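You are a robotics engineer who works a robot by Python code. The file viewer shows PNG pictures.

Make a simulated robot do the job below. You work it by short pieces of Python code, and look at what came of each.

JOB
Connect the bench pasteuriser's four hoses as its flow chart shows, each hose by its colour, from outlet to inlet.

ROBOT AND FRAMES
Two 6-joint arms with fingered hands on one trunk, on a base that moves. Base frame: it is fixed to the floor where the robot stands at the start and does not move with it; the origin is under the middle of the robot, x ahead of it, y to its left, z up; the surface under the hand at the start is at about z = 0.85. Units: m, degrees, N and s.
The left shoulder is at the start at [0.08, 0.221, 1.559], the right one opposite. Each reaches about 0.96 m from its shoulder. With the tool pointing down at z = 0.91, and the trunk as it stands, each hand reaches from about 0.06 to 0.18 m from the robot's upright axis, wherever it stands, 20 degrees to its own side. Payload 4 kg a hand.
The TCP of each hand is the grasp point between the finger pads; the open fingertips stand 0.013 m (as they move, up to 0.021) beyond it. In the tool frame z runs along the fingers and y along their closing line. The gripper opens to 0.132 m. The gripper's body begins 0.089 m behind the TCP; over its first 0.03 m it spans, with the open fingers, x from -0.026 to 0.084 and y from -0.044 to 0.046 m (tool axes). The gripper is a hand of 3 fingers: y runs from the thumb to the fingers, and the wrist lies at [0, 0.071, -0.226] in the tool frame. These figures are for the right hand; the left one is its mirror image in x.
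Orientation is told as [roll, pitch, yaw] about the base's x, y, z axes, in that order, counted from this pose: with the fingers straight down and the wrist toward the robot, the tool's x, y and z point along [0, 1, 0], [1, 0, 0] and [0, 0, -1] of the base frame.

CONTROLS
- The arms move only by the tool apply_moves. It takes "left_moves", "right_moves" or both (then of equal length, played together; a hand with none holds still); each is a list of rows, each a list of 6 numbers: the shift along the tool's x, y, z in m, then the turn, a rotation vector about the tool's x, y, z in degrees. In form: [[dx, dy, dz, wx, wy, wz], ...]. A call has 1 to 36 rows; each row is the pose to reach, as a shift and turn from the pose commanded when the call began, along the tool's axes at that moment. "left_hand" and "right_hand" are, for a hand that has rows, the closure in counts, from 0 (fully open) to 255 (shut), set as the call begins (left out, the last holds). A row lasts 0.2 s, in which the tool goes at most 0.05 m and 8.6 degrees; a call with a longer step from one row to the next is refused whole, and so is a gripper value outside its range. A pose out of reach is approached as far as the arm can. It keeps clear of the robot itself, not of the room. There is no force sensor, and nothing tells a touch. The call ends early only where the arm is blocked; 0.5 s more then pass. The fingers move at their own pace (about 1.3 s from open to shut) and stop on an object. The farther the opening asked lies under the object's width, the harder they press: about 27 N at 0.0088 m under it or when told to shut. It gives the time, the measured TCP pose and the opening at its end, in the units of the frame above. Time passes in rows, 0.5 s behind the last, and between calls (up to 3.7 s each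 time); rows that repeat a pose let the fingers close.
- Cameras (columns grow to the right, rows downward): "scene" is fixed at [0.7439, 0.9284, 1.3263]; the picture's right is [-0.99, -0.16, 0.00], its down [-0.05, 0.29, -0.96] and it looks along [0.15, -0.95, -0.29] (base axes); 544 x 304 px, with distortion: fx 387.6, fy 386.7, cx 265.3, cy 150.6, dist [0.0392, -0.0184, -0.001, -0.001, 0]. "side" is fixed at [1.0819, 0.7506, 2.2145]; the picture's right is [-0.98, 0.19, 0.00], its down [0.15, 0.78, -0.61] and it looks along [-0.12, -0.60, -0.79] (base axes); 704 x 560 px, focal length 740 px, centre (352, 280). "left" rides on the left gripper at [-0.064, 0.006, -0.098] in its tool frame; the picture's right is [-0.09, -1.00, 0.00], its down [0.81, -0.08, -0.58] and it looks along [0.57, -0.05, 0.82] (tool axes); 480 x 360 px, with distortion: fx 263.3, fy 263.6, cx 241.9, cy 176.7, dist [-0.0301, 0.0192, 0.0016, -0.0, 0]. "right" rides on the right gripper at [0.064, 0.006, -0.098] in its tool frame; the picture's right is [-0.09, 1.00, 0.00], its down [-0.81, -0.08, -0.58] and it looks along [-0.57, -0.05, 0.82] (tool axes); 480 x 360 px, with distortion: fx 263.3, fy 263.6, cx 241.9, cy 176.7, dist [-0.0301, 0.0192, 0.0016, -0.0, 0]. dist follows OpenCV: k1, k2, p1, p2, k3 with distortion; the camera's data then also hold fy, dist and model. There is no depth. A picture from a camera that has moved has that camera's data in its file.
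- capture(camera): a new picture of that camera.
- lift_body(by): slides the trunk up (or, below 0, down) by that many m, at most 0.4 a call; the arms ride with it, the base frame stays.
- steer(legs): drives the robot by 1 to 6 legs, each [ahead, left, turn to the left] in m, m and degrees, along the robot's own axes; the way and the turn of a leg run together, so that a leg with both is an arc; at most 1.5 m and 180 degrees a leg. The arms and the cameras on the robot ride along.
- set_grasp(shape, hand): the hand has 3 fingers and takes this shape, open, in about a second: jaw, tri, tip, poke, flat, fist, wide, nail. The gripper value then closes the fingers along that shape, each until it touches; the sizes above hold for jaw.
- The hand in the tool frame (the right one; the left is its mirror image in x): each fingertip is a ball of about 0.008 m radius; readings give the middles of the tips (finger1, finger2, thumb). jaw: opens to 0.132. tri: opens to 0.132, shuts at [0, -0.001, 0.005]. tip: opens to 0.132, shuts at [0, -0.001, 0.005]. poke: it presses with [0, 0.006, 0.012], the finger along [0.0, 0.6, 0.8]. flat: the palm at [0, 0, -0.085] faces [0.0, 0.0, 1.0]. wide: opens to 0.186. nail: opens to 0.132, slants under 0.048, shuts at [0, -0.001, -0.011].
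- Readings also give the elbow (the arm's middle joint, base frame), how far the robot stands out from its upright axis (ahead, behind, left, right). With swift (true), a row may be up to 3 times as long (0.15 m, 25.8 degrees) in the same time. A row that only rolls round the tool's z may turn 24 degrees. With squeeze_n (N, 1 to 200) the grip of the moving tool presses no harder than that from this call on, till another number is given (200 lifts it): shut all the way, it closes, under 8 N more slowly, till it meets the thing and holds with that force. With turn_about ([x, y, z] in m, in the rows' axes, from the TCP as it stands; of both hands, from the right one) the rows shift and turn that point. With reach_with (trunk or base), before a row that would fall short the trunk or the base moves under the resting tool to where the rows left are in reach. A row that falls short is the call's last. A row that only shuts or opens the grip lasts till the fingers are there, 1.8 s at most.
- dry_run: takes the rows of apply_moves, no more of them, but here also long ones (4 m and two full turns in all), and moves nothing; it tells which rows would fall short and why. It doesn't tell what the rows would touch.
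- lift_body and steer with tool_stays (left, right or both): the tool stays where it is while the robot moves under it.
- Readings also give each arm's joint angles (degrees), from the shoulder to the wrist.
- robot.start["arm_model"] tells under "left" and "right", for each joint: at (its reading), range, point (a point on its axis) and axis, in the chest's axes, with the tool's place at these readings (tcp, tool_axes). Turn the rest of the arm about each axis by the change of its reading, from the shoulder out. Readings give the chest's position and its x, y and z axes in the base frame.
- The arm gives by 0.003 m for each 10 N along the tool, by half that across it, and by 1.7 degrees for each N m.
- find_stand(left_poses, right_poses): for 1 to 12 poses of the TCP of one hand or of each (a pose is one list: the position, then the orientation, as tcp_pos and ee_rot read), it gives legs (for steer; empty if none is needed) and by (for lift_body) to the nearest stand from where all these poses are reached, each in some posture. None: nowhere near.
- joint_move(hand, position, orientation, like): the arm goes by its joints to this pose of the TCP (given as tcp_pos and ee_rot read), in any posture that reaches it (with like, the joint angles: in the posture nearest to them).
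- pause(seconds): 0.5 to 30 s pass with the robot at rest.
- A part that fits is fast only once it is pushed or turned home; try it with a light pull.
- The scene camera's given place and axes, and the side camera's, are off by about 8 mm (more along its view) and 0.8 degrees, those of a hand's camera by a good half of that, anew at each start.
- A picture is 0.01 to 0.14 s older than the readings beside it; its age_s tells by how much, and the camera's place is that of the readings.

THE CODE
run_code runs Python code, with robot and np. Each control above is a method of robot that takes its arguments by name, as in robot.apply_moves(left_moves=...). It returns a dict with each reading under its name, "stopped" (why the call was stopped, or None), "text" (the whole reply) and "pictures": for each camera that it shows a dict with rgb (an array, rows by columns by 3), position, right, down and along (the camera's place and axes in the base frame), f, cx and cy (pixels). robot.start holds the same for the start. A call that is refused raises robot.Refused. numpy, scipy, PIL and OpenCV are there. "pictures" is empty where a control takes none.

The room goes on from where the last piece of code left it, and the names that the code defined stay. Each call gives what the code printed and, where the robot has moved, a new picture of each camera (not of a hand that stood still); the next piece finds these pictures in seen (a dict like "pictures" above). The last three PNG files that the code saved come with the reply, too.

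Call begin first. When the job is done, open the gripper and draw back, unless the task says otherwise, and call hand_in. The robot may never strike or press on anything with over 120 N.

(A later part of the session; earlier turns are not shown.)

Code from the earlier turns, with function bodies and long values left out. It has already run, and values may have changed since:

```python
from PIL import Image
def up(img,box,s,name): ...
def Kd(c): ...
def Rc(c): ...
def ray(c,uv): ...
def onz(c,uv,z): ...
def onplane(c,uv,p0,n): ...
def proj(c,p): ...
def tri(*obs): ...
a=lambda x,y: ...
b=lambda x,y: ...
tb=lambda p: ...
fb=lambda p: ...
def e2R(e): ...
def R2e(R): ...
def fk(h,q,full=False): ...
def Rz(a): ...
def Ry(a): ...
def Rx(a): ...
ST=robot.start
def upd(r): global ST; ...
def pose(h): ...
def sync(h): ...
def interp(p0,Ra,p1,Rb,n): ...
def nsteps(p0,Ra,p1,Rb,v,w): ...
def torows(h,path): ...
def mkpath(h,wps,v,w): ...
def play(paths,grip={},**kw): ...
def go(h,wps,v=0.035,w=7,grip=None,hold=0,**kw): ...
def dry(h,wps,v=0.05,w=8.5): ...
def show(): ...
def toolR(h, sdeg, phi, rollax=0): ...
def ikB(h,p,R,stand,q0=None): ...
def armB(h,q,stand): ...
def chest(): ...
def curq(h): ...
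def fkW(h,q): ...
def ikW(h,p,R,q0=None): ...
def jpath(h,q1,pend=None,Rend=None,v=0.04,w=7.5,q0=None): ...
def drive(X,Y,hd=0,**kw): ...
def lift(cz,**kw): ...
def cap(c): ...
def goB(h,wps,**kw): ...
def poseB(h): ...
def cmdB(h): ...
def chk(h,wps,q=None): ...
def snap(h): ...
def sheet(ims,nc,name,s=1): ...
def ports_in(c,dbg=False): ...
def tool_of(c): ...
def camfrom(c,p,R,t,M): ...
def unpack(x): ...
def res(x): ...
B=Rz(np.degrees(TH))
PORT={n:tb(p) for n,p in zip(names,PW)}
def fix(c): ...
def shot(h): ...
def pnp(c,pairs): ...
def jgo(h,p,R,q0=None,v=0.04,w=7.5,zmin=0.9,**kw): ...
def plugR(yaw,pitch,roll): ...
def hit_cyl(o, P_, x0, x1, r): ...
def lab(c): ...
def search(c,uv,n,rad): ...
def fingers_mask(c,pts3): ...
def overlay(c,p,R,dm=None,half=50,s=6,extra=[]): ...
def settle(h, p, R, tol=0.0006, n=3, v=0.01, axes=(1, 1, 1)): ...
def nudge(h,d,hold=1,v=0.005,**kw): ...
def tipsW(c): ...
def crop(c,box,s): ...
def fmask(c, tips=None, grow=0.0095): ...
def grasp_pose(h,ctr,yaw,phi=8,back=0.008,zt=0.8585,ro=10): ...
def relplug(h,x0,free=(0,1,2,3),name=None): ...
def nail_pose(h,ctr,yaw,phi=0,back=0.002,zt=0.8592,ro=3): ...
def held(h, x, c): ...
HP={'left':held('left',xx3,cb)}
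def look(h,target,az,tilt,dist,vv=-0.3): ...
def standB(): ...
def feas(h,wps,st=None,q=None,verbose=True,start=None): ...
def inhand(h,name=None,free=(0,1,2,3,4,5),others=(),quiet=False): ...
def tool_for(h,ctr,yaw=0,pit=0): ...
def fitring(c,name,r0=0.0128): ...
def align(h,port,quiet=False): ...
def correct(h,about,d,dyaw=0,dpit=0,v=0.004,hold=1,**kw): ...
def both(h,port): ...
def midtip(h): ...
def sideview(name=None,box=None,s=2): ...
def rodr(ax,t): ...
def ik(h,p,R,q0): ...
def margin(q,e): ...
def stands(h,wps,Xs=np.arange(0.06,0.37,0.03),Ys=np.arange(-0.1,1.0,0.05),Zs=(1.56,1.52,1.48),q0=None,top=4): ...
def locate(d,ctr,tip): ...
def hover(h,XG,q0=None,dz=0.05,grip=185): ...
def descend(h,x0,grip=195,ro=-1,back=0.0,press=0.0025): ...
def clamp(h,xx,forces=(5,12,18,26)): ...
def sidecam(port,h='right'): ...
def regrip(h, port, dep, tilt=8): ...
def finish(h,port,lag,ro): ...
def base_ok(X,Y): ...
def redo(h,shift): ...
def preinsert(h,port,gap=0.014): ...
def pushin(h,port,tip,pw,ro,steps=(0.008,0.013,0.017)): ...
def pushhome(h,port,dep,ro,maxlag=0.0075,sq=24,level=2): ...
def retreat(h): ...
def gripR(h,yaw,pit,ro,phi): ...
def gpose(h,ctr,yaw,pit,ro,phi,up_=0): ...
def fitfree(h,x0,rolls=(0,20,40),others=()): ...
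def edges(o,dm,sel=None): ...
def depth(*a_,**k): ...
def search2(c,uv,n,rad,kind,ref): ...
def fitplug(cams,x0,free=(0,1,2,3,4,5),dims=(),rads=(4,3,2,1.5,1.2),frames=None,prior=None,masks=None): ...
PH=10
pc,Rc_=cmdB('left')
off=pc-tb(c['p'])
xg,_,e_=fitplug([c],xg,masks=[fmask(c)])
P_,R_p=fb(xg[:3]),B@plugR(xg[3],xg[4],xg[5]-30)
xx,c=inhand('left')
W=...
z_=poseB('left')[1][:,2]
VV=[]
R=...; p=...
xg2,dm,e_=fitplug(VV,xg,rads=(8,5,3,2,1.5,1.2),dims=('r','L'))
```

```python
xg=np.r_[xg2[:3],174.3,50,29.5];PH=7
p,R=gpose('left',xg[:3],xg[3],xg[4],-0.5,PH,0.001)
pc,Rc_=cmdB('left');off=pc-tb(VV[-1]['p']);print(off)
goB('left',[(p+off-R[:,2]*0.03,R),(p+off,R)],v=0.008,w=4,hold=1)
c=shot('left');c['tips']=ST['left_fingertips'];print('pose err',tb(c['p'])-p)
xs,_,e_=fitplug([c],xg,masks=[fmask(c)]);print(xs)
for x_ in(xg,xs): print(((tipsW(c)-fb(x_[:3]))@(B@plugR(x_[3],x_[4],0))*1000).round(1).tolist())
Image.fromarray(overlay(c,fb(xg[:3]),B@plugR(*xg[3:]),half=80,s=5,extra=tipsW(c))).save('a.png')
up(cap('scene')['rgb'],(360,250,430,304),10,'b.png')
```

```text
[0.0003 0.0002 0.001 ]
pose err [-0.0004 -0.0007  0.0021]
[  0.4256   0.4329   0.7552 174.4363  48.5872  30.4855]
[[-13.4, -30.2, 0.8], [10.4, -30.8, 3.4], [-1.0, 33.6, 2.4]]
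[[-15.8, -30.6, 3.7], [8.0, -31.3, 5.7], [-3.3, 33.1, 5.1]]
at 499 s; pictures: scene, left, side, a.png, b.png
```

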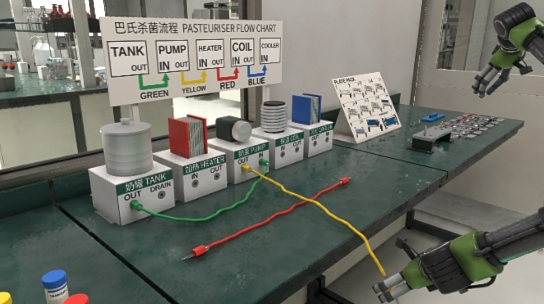

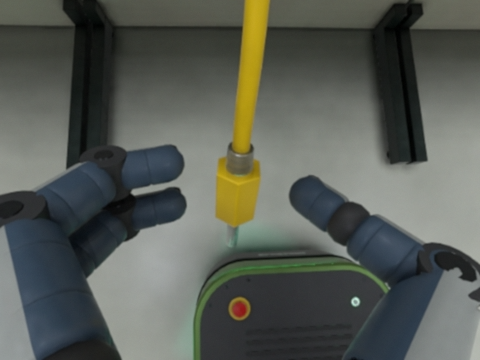

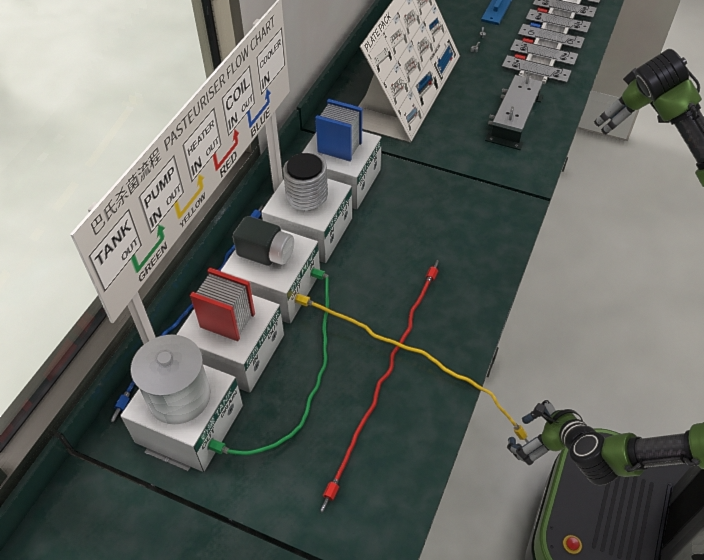

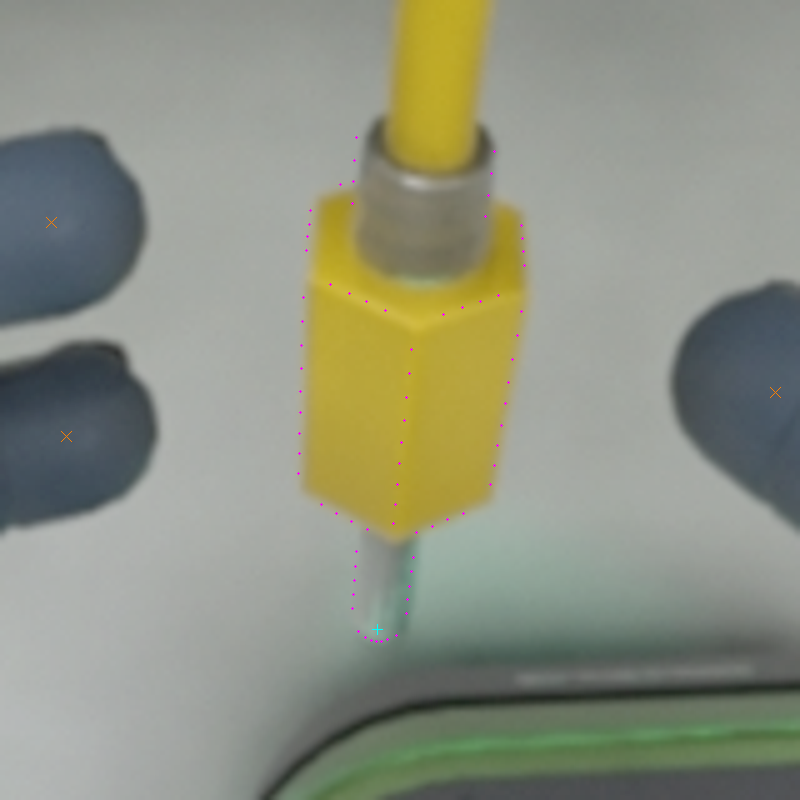

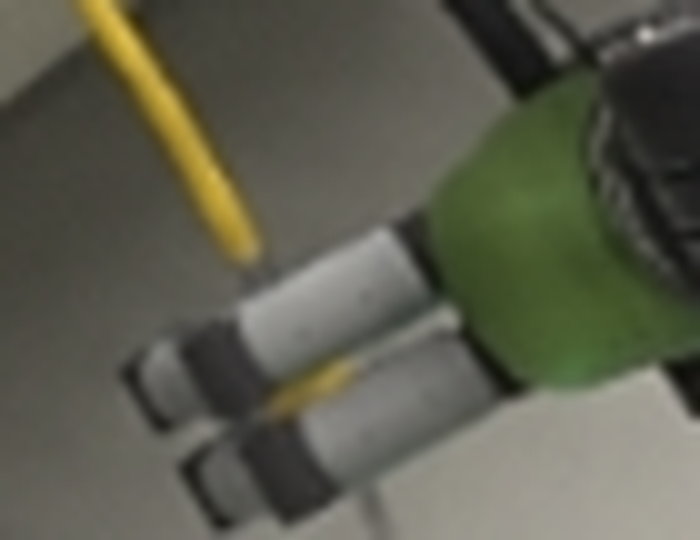

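```python
print(ST['left_fingertips'])
Rt=poseB('left')[1]
nudge('left',Rt[:,2]*0.003+Rt[:,0]*0.0015+Rt[:,1]*0.001,left_hand=203,hold=4)
c=shot('left');c['tips']=ST['left_fingertips'];print(ST['left_fingertips'])
xs,_,e_=fitplug([c],xs,masks=[fmask(c)]);print(xs)
for x_ in(xg,xs): print(((tipsW(c)-fb(x_[:3]))@(B@plugR(x_[3],x_[4],0))*1000).round(1).tolist())
Image.fromarray(overlay(c,fb(xs[:3]),B@plugR(*xs[3:]),half=80,s=5,extra=tipsW(c))).save('a.png')
```

```text
[[-0.0121, 0.0308, -0.011], [0.0118, 0.0315, -0.0107], [0.0006, -0.0329, -0.0114]]
[[-0.0119, 0.0216, -0.0102], [0.0117, 0.0207, -0.0109], [-0.0004, -0.0219, -0.0123]]
[  0.4253   0.4332   0.7554 174.5034  48.5821  29.5832]
[[-10.0, -22.4, -2.3], [13.4, -21.4, 1.3], [1.1, 21.1, 1.0]]
[[-12.5, -22.6, 0.2], [10.9, -21.7, 3.2], [-1.3, 20.9, 3.3]]
at 501 s; pictures: scene, left, side, a.png
```

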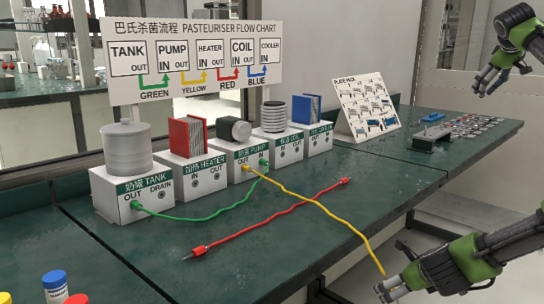

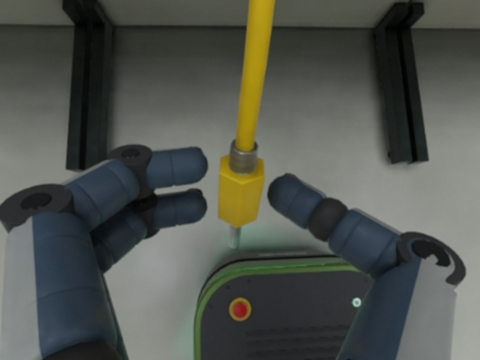

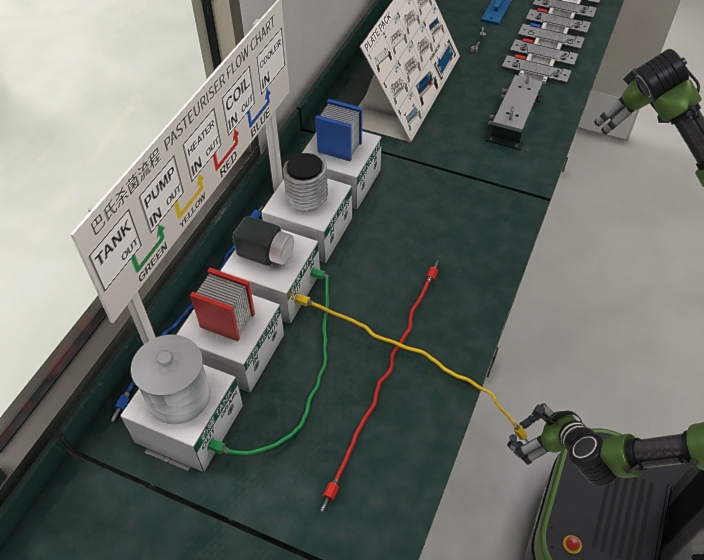

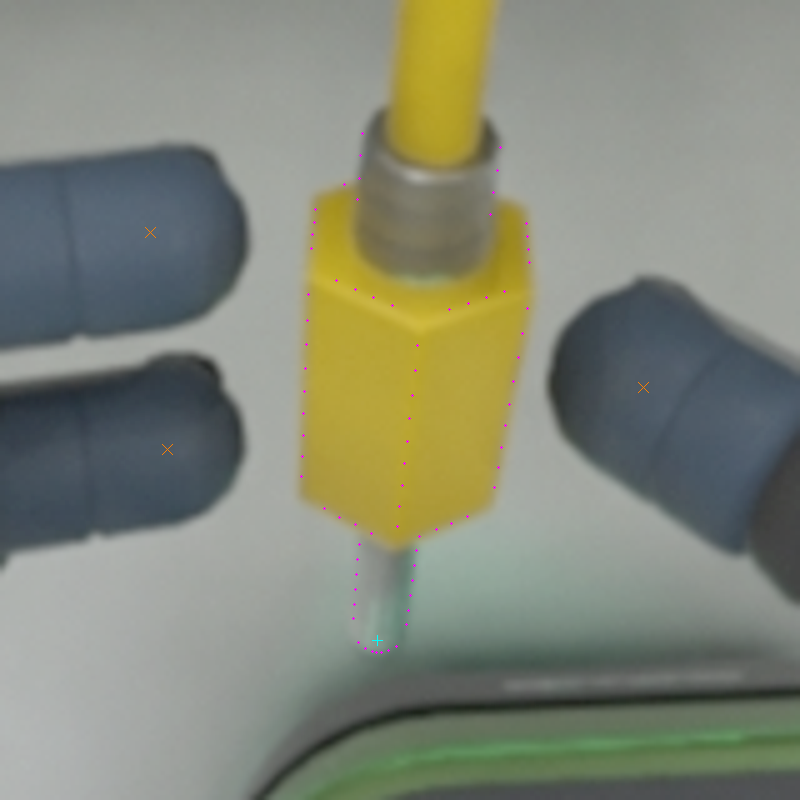

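```python
HP['left']=held('left',xs,c);ov=[]
for f_ in(4,10,18,25):
    nudge('left',[0,0,0],left_hand=255,squeeze_n=f_,hold=6)
    if ST['left_opening']<0.011: print('LOST',f_);break
    xx,c=inhand('left');ov.append(c['ov'])
if ov: sheet(ov,4,'a.png',0.62)
```

```text
plug [  0.426    0.4341   0.7546 174.7779  49.297   34.3852] 0.24 tips [[-12.6, -15.9, 1.9], [11.4, -16.2, 4.5], [-0.8, 15.6, 4.6]] open 0.0154
plug [  0.4256   0.4337   0.7548 174.461   49.0064  32.1661] 0.18 tips [[-12.8, -15.9, 2.4], [11.0, -15.6, 5.3], [-1.9, 15.5, 4.5]] open 0.0151
plug [  0.4256   0.4341   0.7547 174.7017  48.9977  32.9243] 0.22 tips [[-13.1, -15.0, 1.0], [11.0, -15.4, 3.6], [-1.7, 15.1, 5.7]] open 0.014
plug [  0.4252   0.4341   0.7549 174.6616  48.8255  32.9323] 0.22 tips [[-13.7, -14.0, 1.8], [10.2, -14.7, 4.6], [-1.5, 13.7, 5.0]] open 0.0141
at 510 s; pictures: scene, left, side, a.png
```

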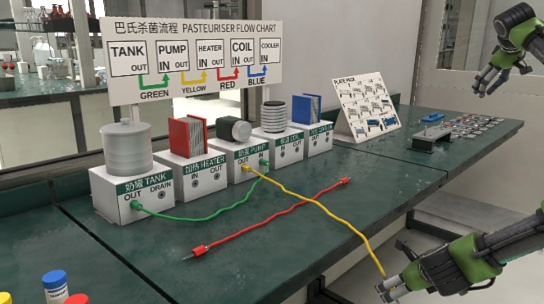

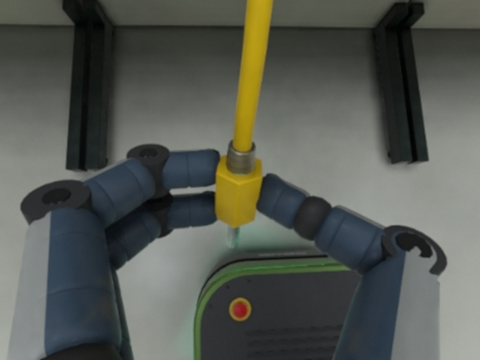

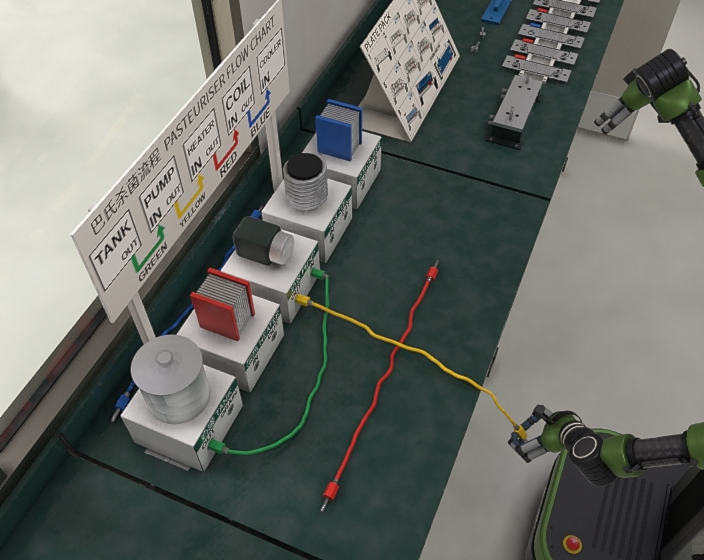

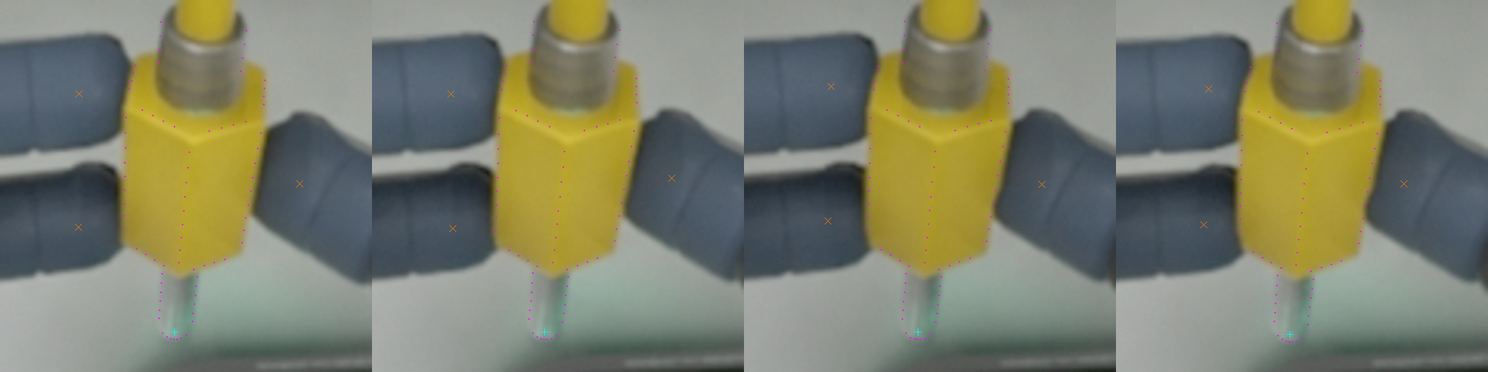

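```python
W=[gpose('left',[0.42,0.44,0.81],172,40,-5,PH),gpose('left',[0.43,0.46,0.88],163,22,-12,PH),gpose('left',[0.48,0.56,0.94],135,8,-25,PH),gpose('left',[0.60,0.68,0.95],90,0,-27,PH),gpose('left',[0.70,0.68,0.95],55,0,-15,PH)]
ok,q=feas('left',W)
if ok:
    goB('left',W[:3],v=0.015,w=4);xx,c=inhand('left')
    if ST['left_opening']>0.011:
        goB('left',W[3:],v=0.015,w=4);xx,c=inhand('left');Image.fromarray(c['ov']).save('a.png')
```

```text
left [ 0.05  0.28 -0.25  1.56] [0.4263 0.4401 0.8004] [  1. -21.   0.  81.  57. -50.  36.] 0.0 True
left [ 0.05  0.28 -0.25  1.56] [0.4335 0.4614 0.8691] [ -0. -18.   0.  98.  32. -76.  65.] 0.0 True
left [ 0.05  0.28 -0.25  1.56] [0.4834 0.5634 0.9296] [   7.   -8.    0.  101.   11. -104.   42.] 0.0 True
left [ 0.05  0.28 -0.25  1.56] [0.6052 0.6814 0.9398] [  19.   13.    0.   78.  -10. -102.  -16.] 0.0 True
left [ 0.05  0.28 -0.25  1.56] [0.7032 0.6795 0.939 ] [ 15.  38.   0.  38. -23. -90. -43.] 0.0 True
plug [  0.4793   0.5611   0.9383 135.0861   6.7465   5.2461] 0.21 tips [[-12.7, -12.2, 7.2], [11.1, -11.4, 10.0], [-0.3, 13.8, -2.5]] open 0.0135
plug [ 0.6971  0.6772  0.9514 55.1927 -0.4462 15.2241] 0.25 tips [[-8.6, -14.0, 0.9], [15.2, -13.7, 4.1], [4.1, 13.3, -4.1]] open 0.0135
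at 521 s; pictures: scene, left, side, a.png
```

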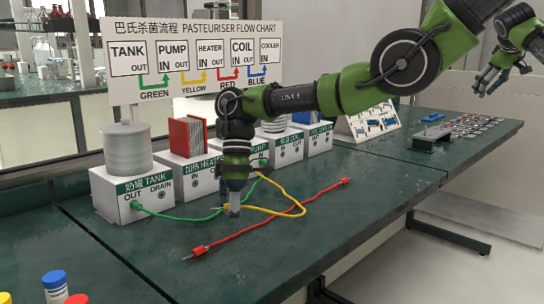

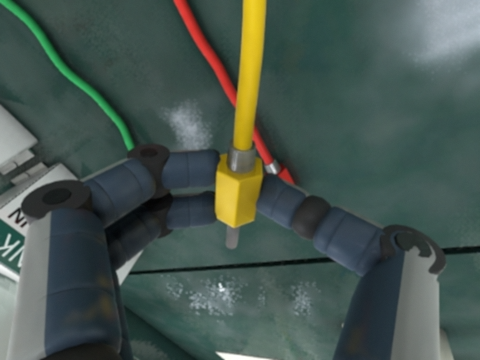

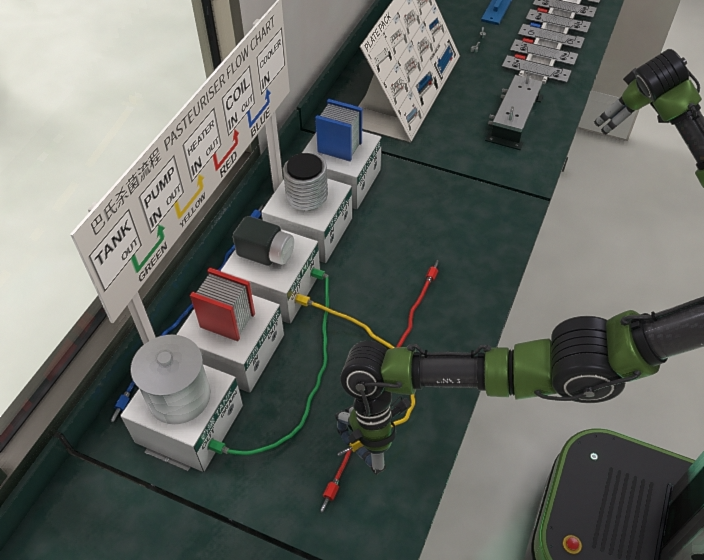

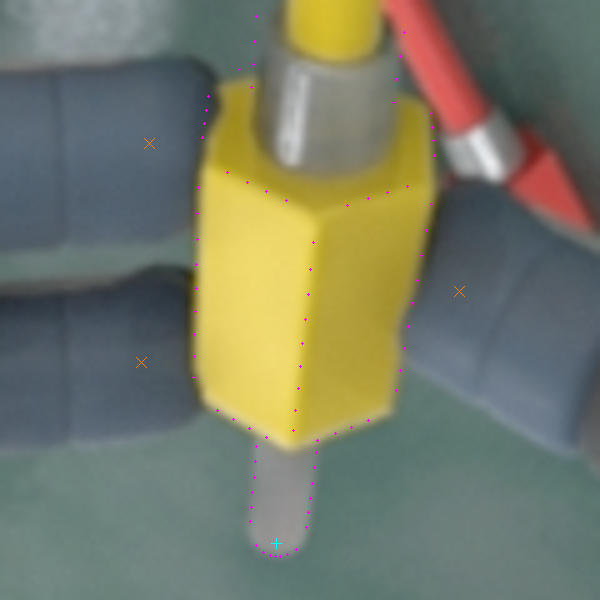

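```python
W=[gpose('left',[0.75,0.63,0.95],25,0,-8,PH),gpose('left',[0.77,0.60,0.95],8,0,0,PH)]
ok,q=feas('left',W)
for st in[(0.15,0.3,0,1.56),(0.29,0.3,0,1.56),(0.29,0.3,0,1.52)]: print(ikB('left',*W[-1],st,q))
print(feas('right',sidecam('H_in'),(0.29,0.3,0,1.52),start=(np.array([0.70,-0.15,1.1]),poseB('right')[1])))
```

```text
left [ 0.05  0.28 -0.25  1.56] [0.7519 0.6292 0.9387] [  8.  63.   0.  12. -37. -60. -48.] 63.2 False
left [ 0.05  0.28 -0.25  1.56] [0.7714 0.6002 0.9386] [  2.  52.   0.  12. -43. -68. -65.] 260.2 False
(array([  0.6102,  23.9173,   0.    ,  60.2816, -40.6724, -85.1799, -76.2012]), np.float64(0.0007590453301653646))
(array([  0.8311,   0.2929,   0.    ,  91.9736, -40.5052, -91.1668, -81.6186]), np.float64(0.018179395194745467))
(array([  0.8309,   0.2379,   0.    ,  98.7   , -40.7873, -96.2312, -85.9716]), np.float64(2.028048332142749e-05))
right [0.29 0.3  0.   1.52] [0.86   0.3378 1.02  ] [ -24.    0.    0.  102.  -16.  -47. -104.] 0.0 True
right [0.29 0.3  0.   1.52] [0.89   0.4298 0.96  ] [ -22.   15.    0.   69.   39.  -26. -158.] 0.0 True
(True, array([ -21.7556,   14.5062,    0.    ,   68.5521,   39.0005,  -25.5571, -158.2194]))
at 521 s; pictures: none, as the robot has not moved
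```

```python
print(ikB('left',*cmdB('left'),(0.16,0.3,0,1.56),curq('left')))
drive(0.16,0.30,0,tool_stays='left')
ok,q=feas('left',W);assert ok
goB('left',W,v=0.015,w=4)
drive(0.29,0.30,0,tool_stays='left');lift(1.52,tool_stays='left');show()
xx,c=inhand('left')
p,R=tool_for('left',PORT['H_in']-[0.044+0.022,0,-0.012],0,0)
ok,q=feas('left',[(p,R)]);ok2,q=feas('right',[([0.80,0.15,1.10],toolR('right',20,30))]+sidecam('H_in'))
if ok and ok2:
    goB('left',[(p,R)],v=0.012,w=4)
    goB('right',[([0.80,0.15,1.10],toolR('right',20,30))]+sidecam('H_in'),v=0.025,w=6)
    xx,c=inhand('left')
```

```text
(array([  15.9601,   14.5582,    0.    ,   75.9353,  -23.4235, -101.8522,  -50.2423]), np.float64(1.7124531264652022e-05))
left [0.16 0.3  0.05 1.56] [0.7519 0.6292 0.9387] [  7.  20.   0.  68. -32. -93. -69.] 0.0 True
left [0.16 0.3  0.05 1.56] [0.7714 0.6002 0.9386] [  1.  21.   0.  64. -41. -86. -77.] 0.0 True
left B [0.7733 0.6017 0.9384] rot [  6.9   0.3 -82. ] open 0.0135 q [1.0, 0.5, 0.0, 98.6, -41.0, -96.1, -86.2]
right B [ 0.697  -0.1497  1.1007] rot [-24.8   0.1  70. ] open 0.0277 q [26.3, -7.8, 0.0, 132.2, -37.3, -94.0, -100.2]
robot B [0.2902 0.2978] 0.24516820549254703 chest z 1.5213 t 531.2
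plug [ 0.7692  0.6012  0.9504  7.7074 -0.8607 32.1338] 0.29 tips [[-9.8, -13.9, -1.7], [14.0, -14.4, 1.2], [2.8, 13.7, 0.5]] open 0.0135
left [0.29 0.3  0.25 1.52] [0.9076 0.578  0.8998] [ -2.  22.   0.  63. -41. -83. -82.] 0.0 True
right [0.29 0.3  0.25 1.52] [0.8  0.15 1.1 ] [-18.  -5.   0. 127. -39. -91. -92.] 0.0 True
right [0.29 0.3  0.25 1.52] [0.86   0.3378 1.02  ] [ -24.    0.    0.  101.  -17.  -47. -103.] 0.0 True
right [0.29 0.3  0.25 1.52] [0.89   0.4298 0.96  ] [ -22.   14.    0.   68.   39.  -25. -158.] 0.0 True
plug [ 0.9063  0.5785  0.9089 -0.6555 -1.0099 33.0451] 0.36 tips [[-12.7, -14.3, 1.6], [11.2, -14.5, 4.0], [-0.4, 13.5, 3.6]] open 0.014
at 541 s; pictures: scene, right, left, side
```

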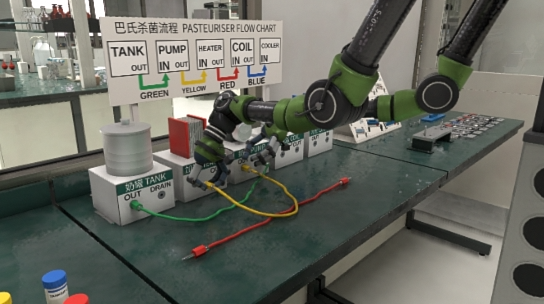

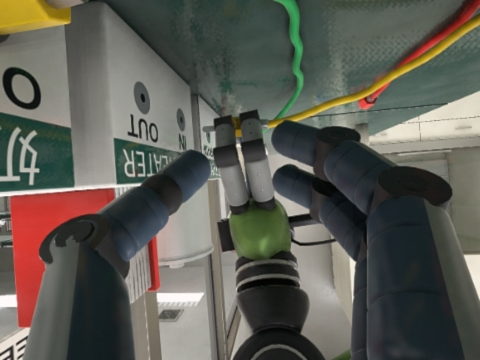

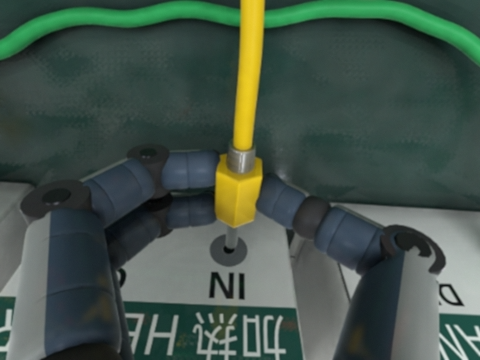

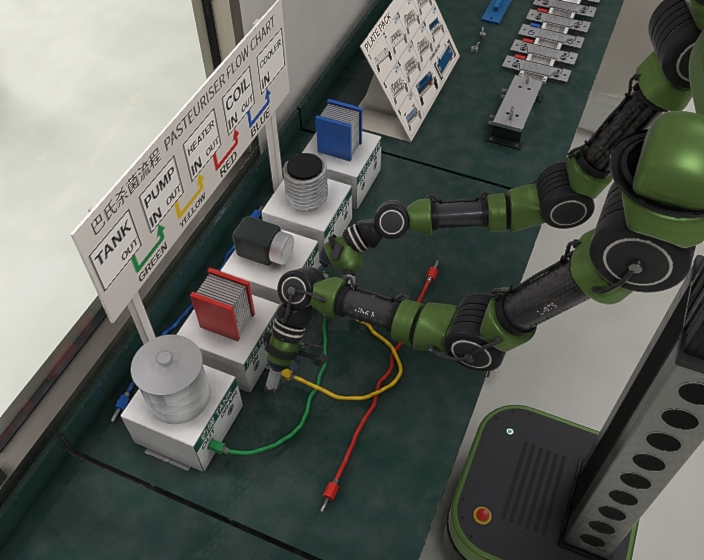

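```python
xx,c,pw,tip=align('left','H_in');e=pw-tip
correct('left',tip,[e[0]-0.012,e[1],e[2]-0.001],-xx[3],-xx[4])
xx,c,pw,tip=both('left','H_in')
```

```text
plug [ 0.9066  0.5785  0.9085 -0.5979 -1.1243 33.4758] 0.35 tips [[-13.0, -14.3, 1.9], [10.8, -14.6, 4.3], [-0.7, 13.4, 4.0]] open 0.014
H_in [ 0.  -0.3 -1.1] tip-port mm [-19.3   0.6  10.6] yaw,pitch [-0.6 -1.1]
plug [ 0.9126  0.5785  0.8988 -0.1822  0.3518 32.7309] 0.27 tips [[-12.0, -14.2, 0.8], [11.8, -14.4, 3.6], [0.3, 13.6, 3.1]] open 0.014
H_in [ 0.   0.8 -0.9] tip-port mm [-13.3  -0.3  -0.5] yaw,pitch [-0.2  0.4]
at 544 s; pictures: scene, left, side, a.png
```

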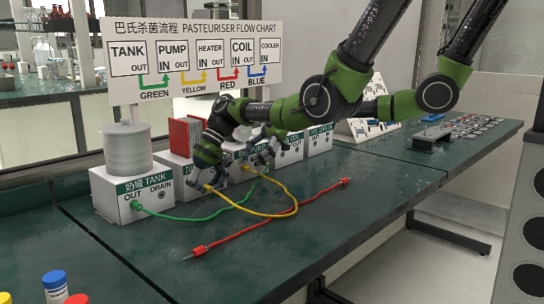

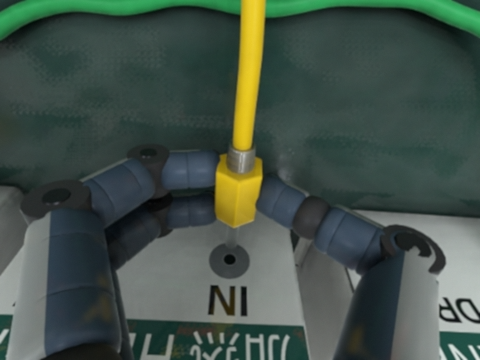

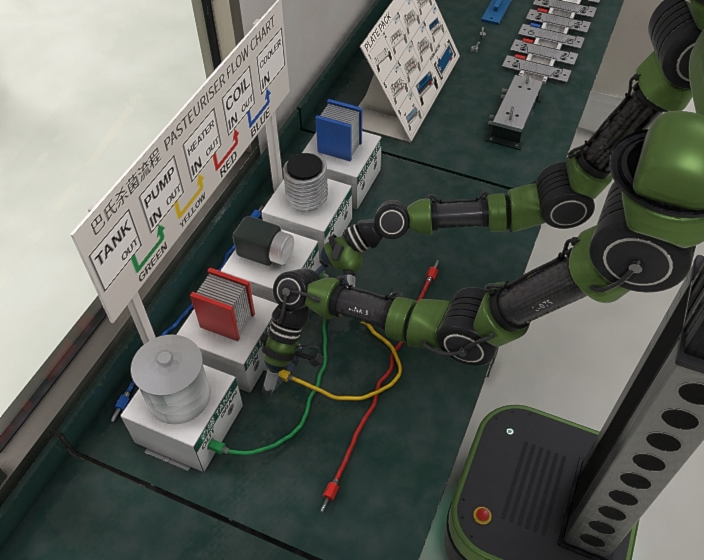

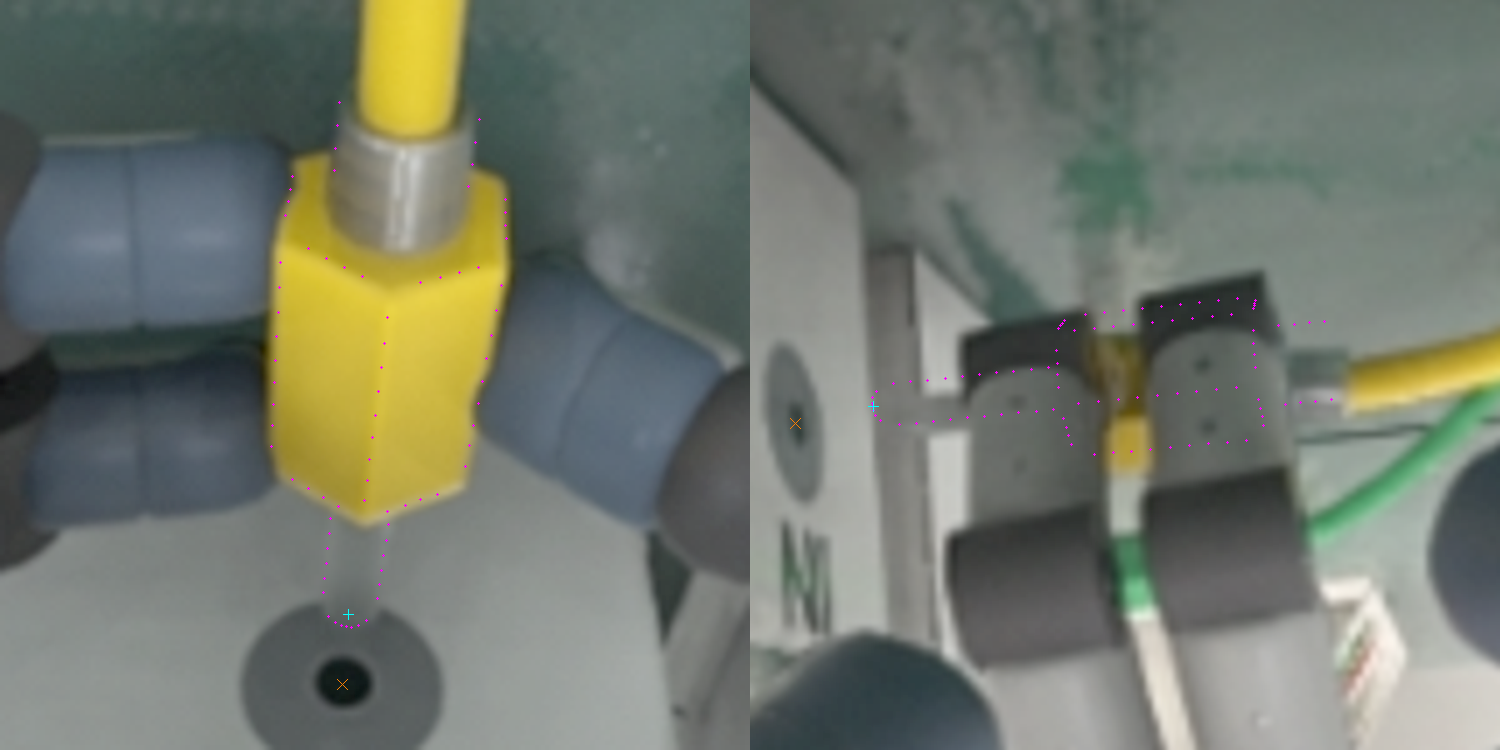

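```python
correct('left',tip,[0.008,0.0003,-0.0012],0.2,-1.5)
xx,c,pw,tip=both('left','H_in')
```

```text
plug [ 0.9199  0.5769  0.8972  0.4204 -1.1183 32.9928] 0.33 tips [[-11.6, -14.2, 0.2], [12.3, -14.4, 2.8], [0.8, 13.6, 2.3]] open 0.014
H_in [ 0.  -0.4 -0.8] tip-port mm [-6.  -0.1 -1.1] yaw,pitch [ 0.4 -1.1]
at 545 s; pictures: scene, left, side, a.png
```

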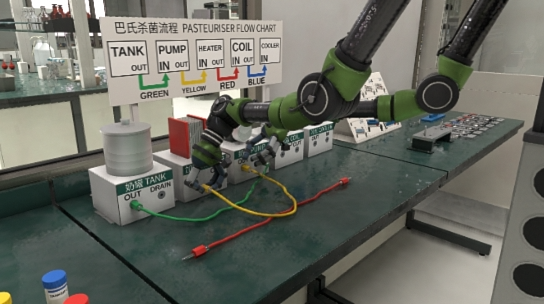

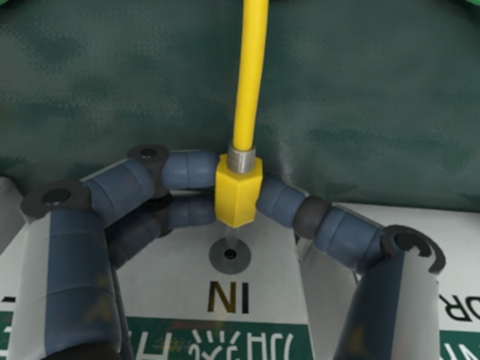

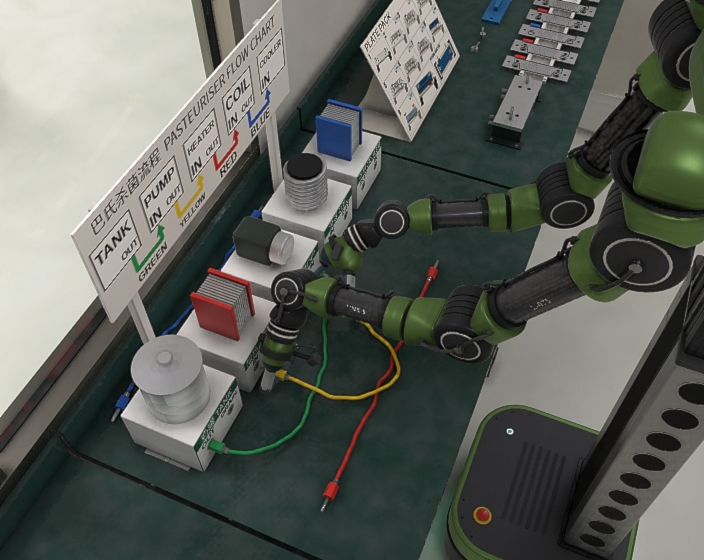

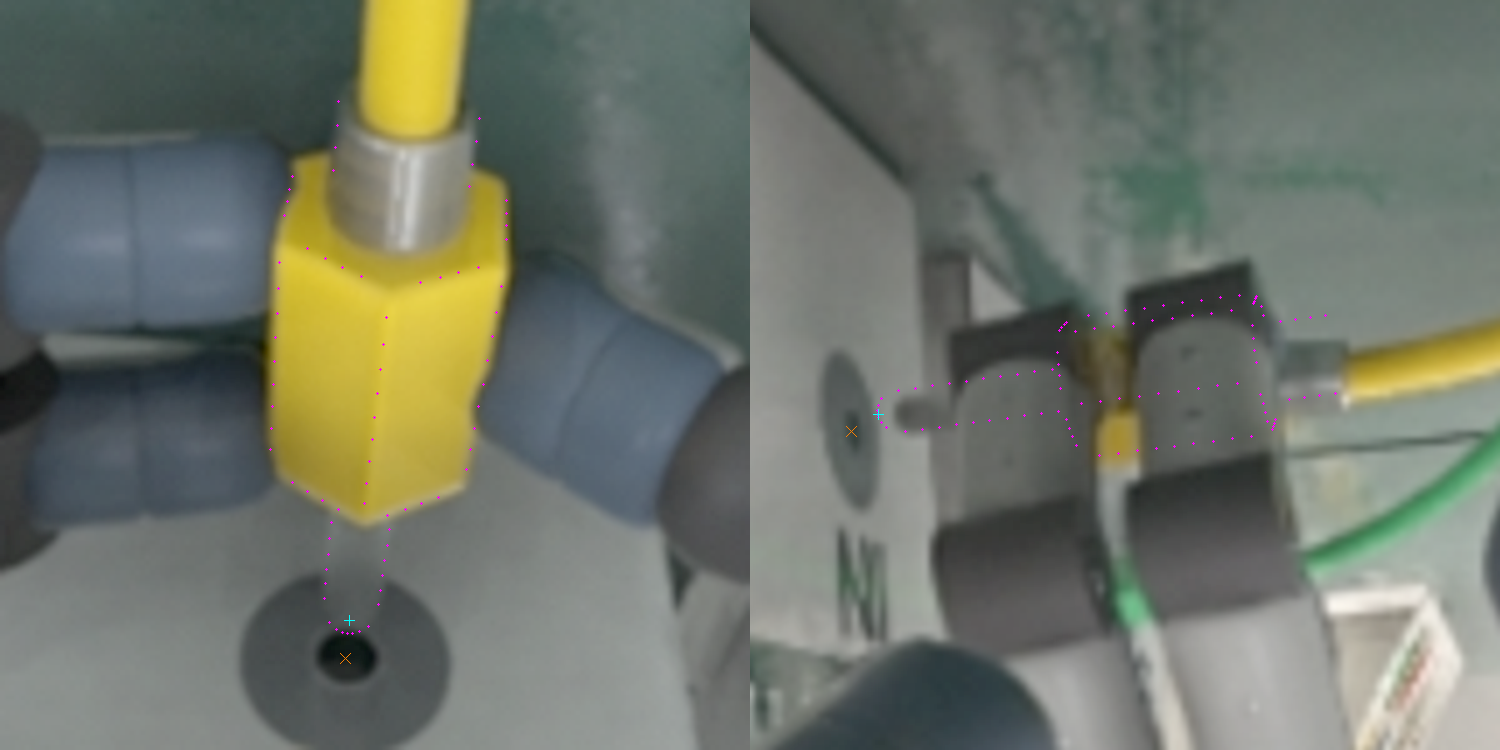

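```python
nudge('left',[0.004,0.0,0.0013],v=0.003,hold=2)
xx,c,pw,tip=both('left','H_in')
```

```text
plug [ 0.9237  0.577   0.8985  0.581  -0.5759 33.1946] 0.37 tips [[-11.5, -14.1, 0.2], [12.4, -14.5, 3.0], [1.0, 13.6, 2.4]] open 0.014
H_in [ 0.   0.4 -0.4] tip-port mm [-2.2 -0.7 -0.5] yaw,pitch [ 0.6 -0.6]
at 547 s; pictures: scene, side, a.png
```

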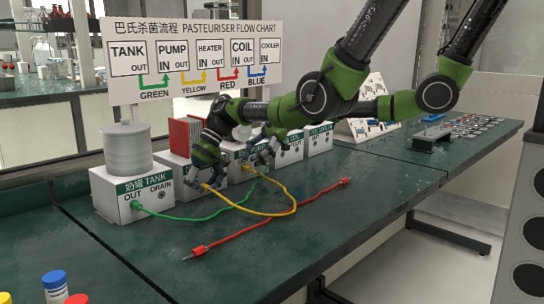

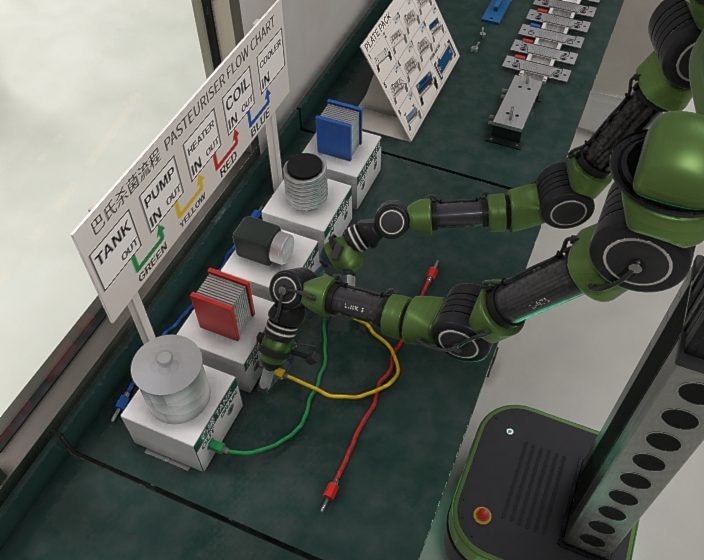

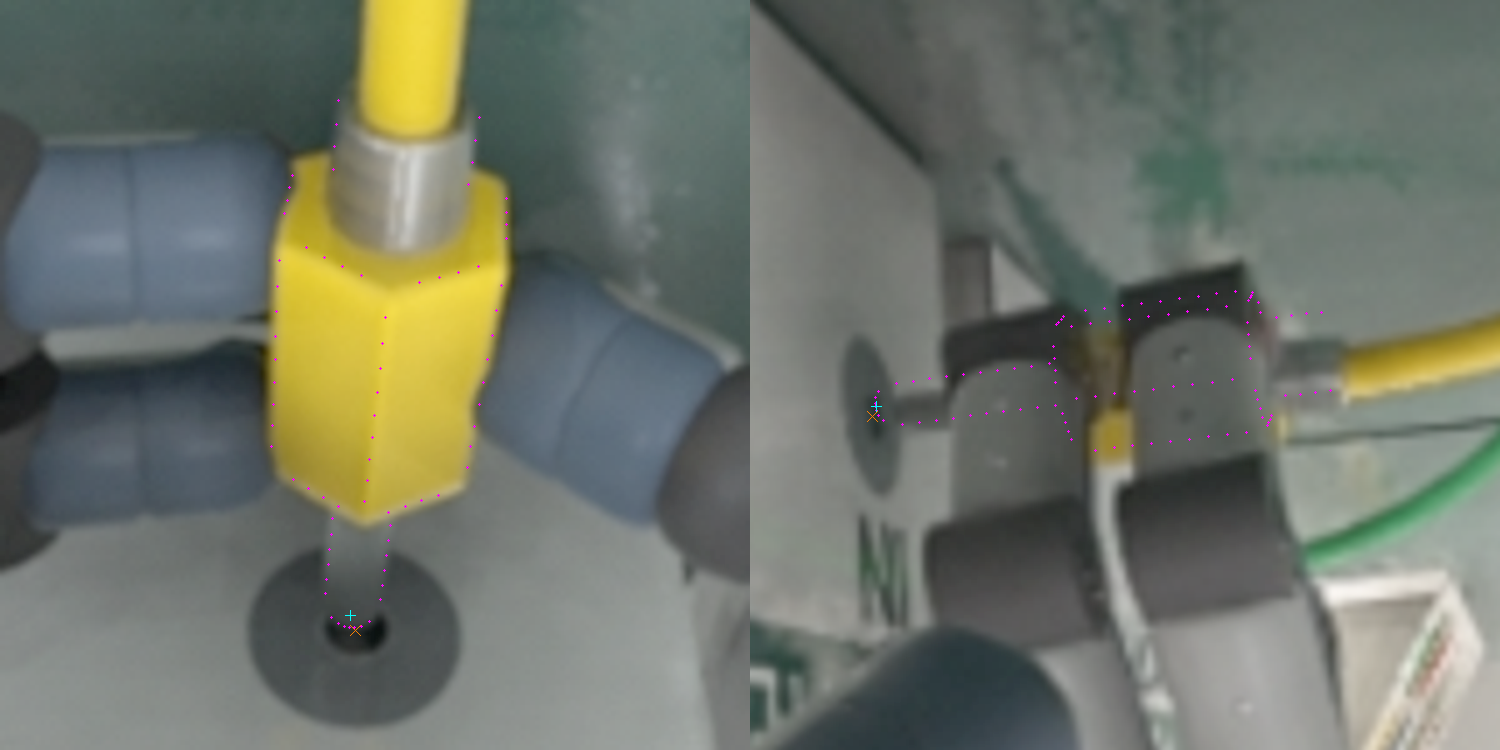

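```python
nudge('left',[0,0.0007,0],hold=0)
dep,xx,lag=pushin('left','H_in',tip-[0.002,0,0],pw,xx[5],steps=(0.007,0.012,0.016))
```

```text
depth 7.7 by hand 6.5 lag [ 0.5 -0.5 -0.1] open 0.014 yaw,roll [ 0.3 32.7]
depth 11.3 by hand 10.4 lag [ 1.6  0.1 -0.4] open 0.014 yaw,roll [ 0. 33.]
depth 16.3 by hand 16.2 lag [-0.2  0.1  0.4] open 0.014 yaw,roll [ 0.4 32.6]
at 552 s; pictures: scene, left, side, a.png
```

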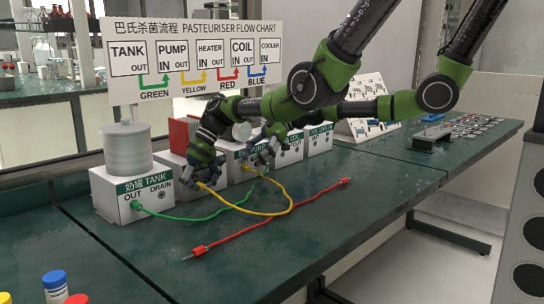

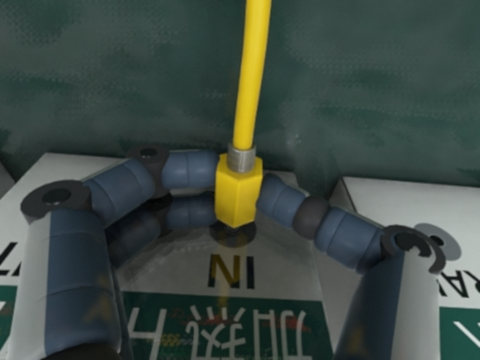

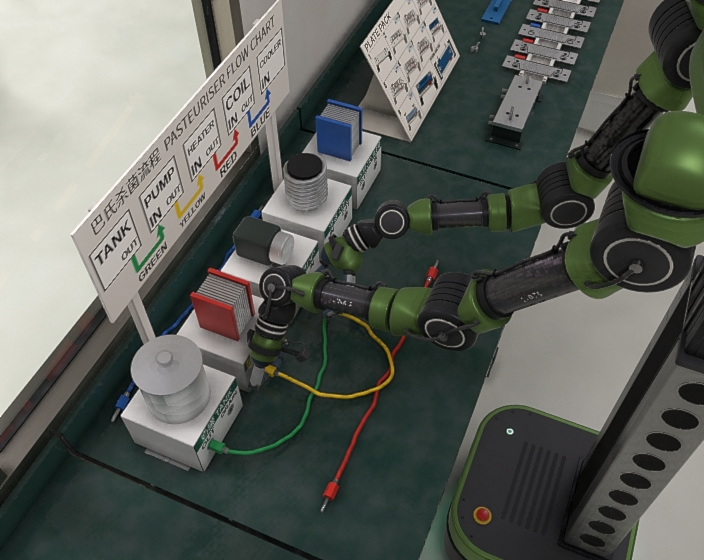

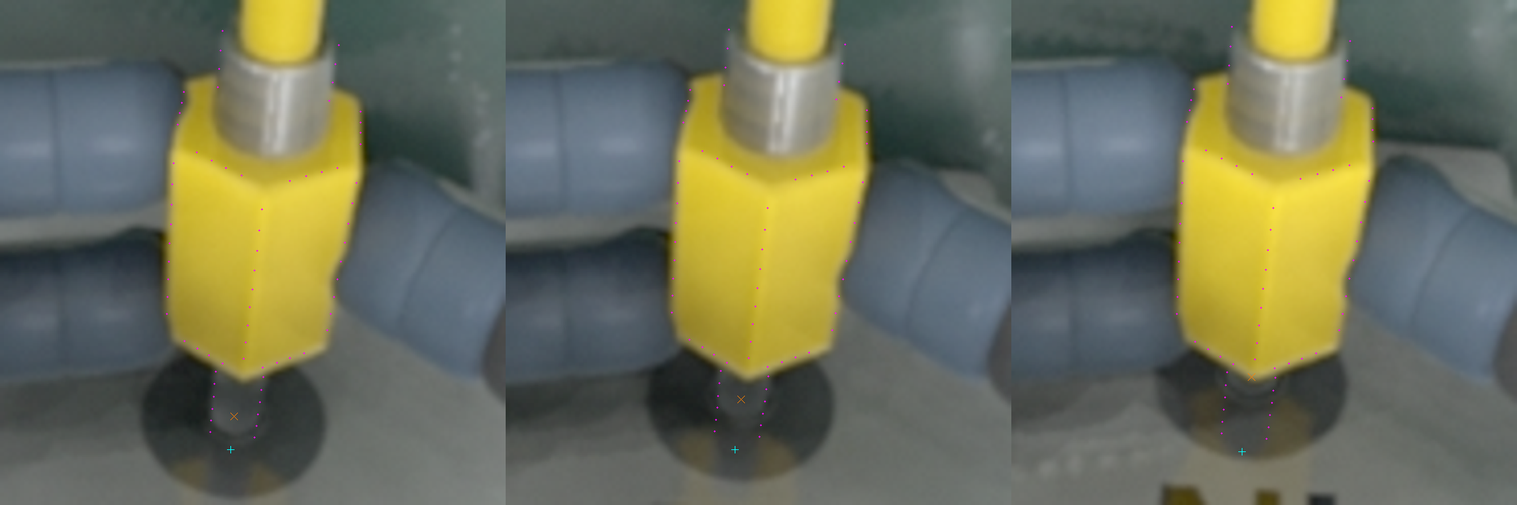

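```python
dep,xx,c=regrip('left','H_in',dep)
Image.fromarray(c['ov']).save('b.png')
if dep>12: dep,xx,lag=pushhome('left','H_in',dep,xx[5],level=1)
```

```text
H_in depth mm 16.2 yaw,roll [ 0.  32.3] score 3.78
H_in depth mm 14.5 yaw,roll [-0.5 32.5] score 3.49
mid rel plug [-8.   1.2  0.1]
depth 16.7 by hand 17.2 lag [ 2.2 -0.  -0. ] open 0.0123 yaw,roll [-0.7 33.8]
depth 18.0 by hand 18.9 lag [ 5.6 -0.9  1.3] open 0.0124 yaw,roll [-0.4 34.1]
depth 26.0 by hand 26.4 lag [ 3.  -0.1  0.7] open 0.0124 yaw,roll [ 0.4 34. ]
depth 29.9 by hand 28.7 lag [3.5 0.1 1.1] open 0.0124 yaw,roll [ 0.4 33.7]
depth 29.9 by hand 29.0 lag [ 5.3 -0.2  1.3] open 0.0122 yaw,roll [ 0.2 33.9]
at 566 s; pictures: scene, left, side, b.png, a.png
```

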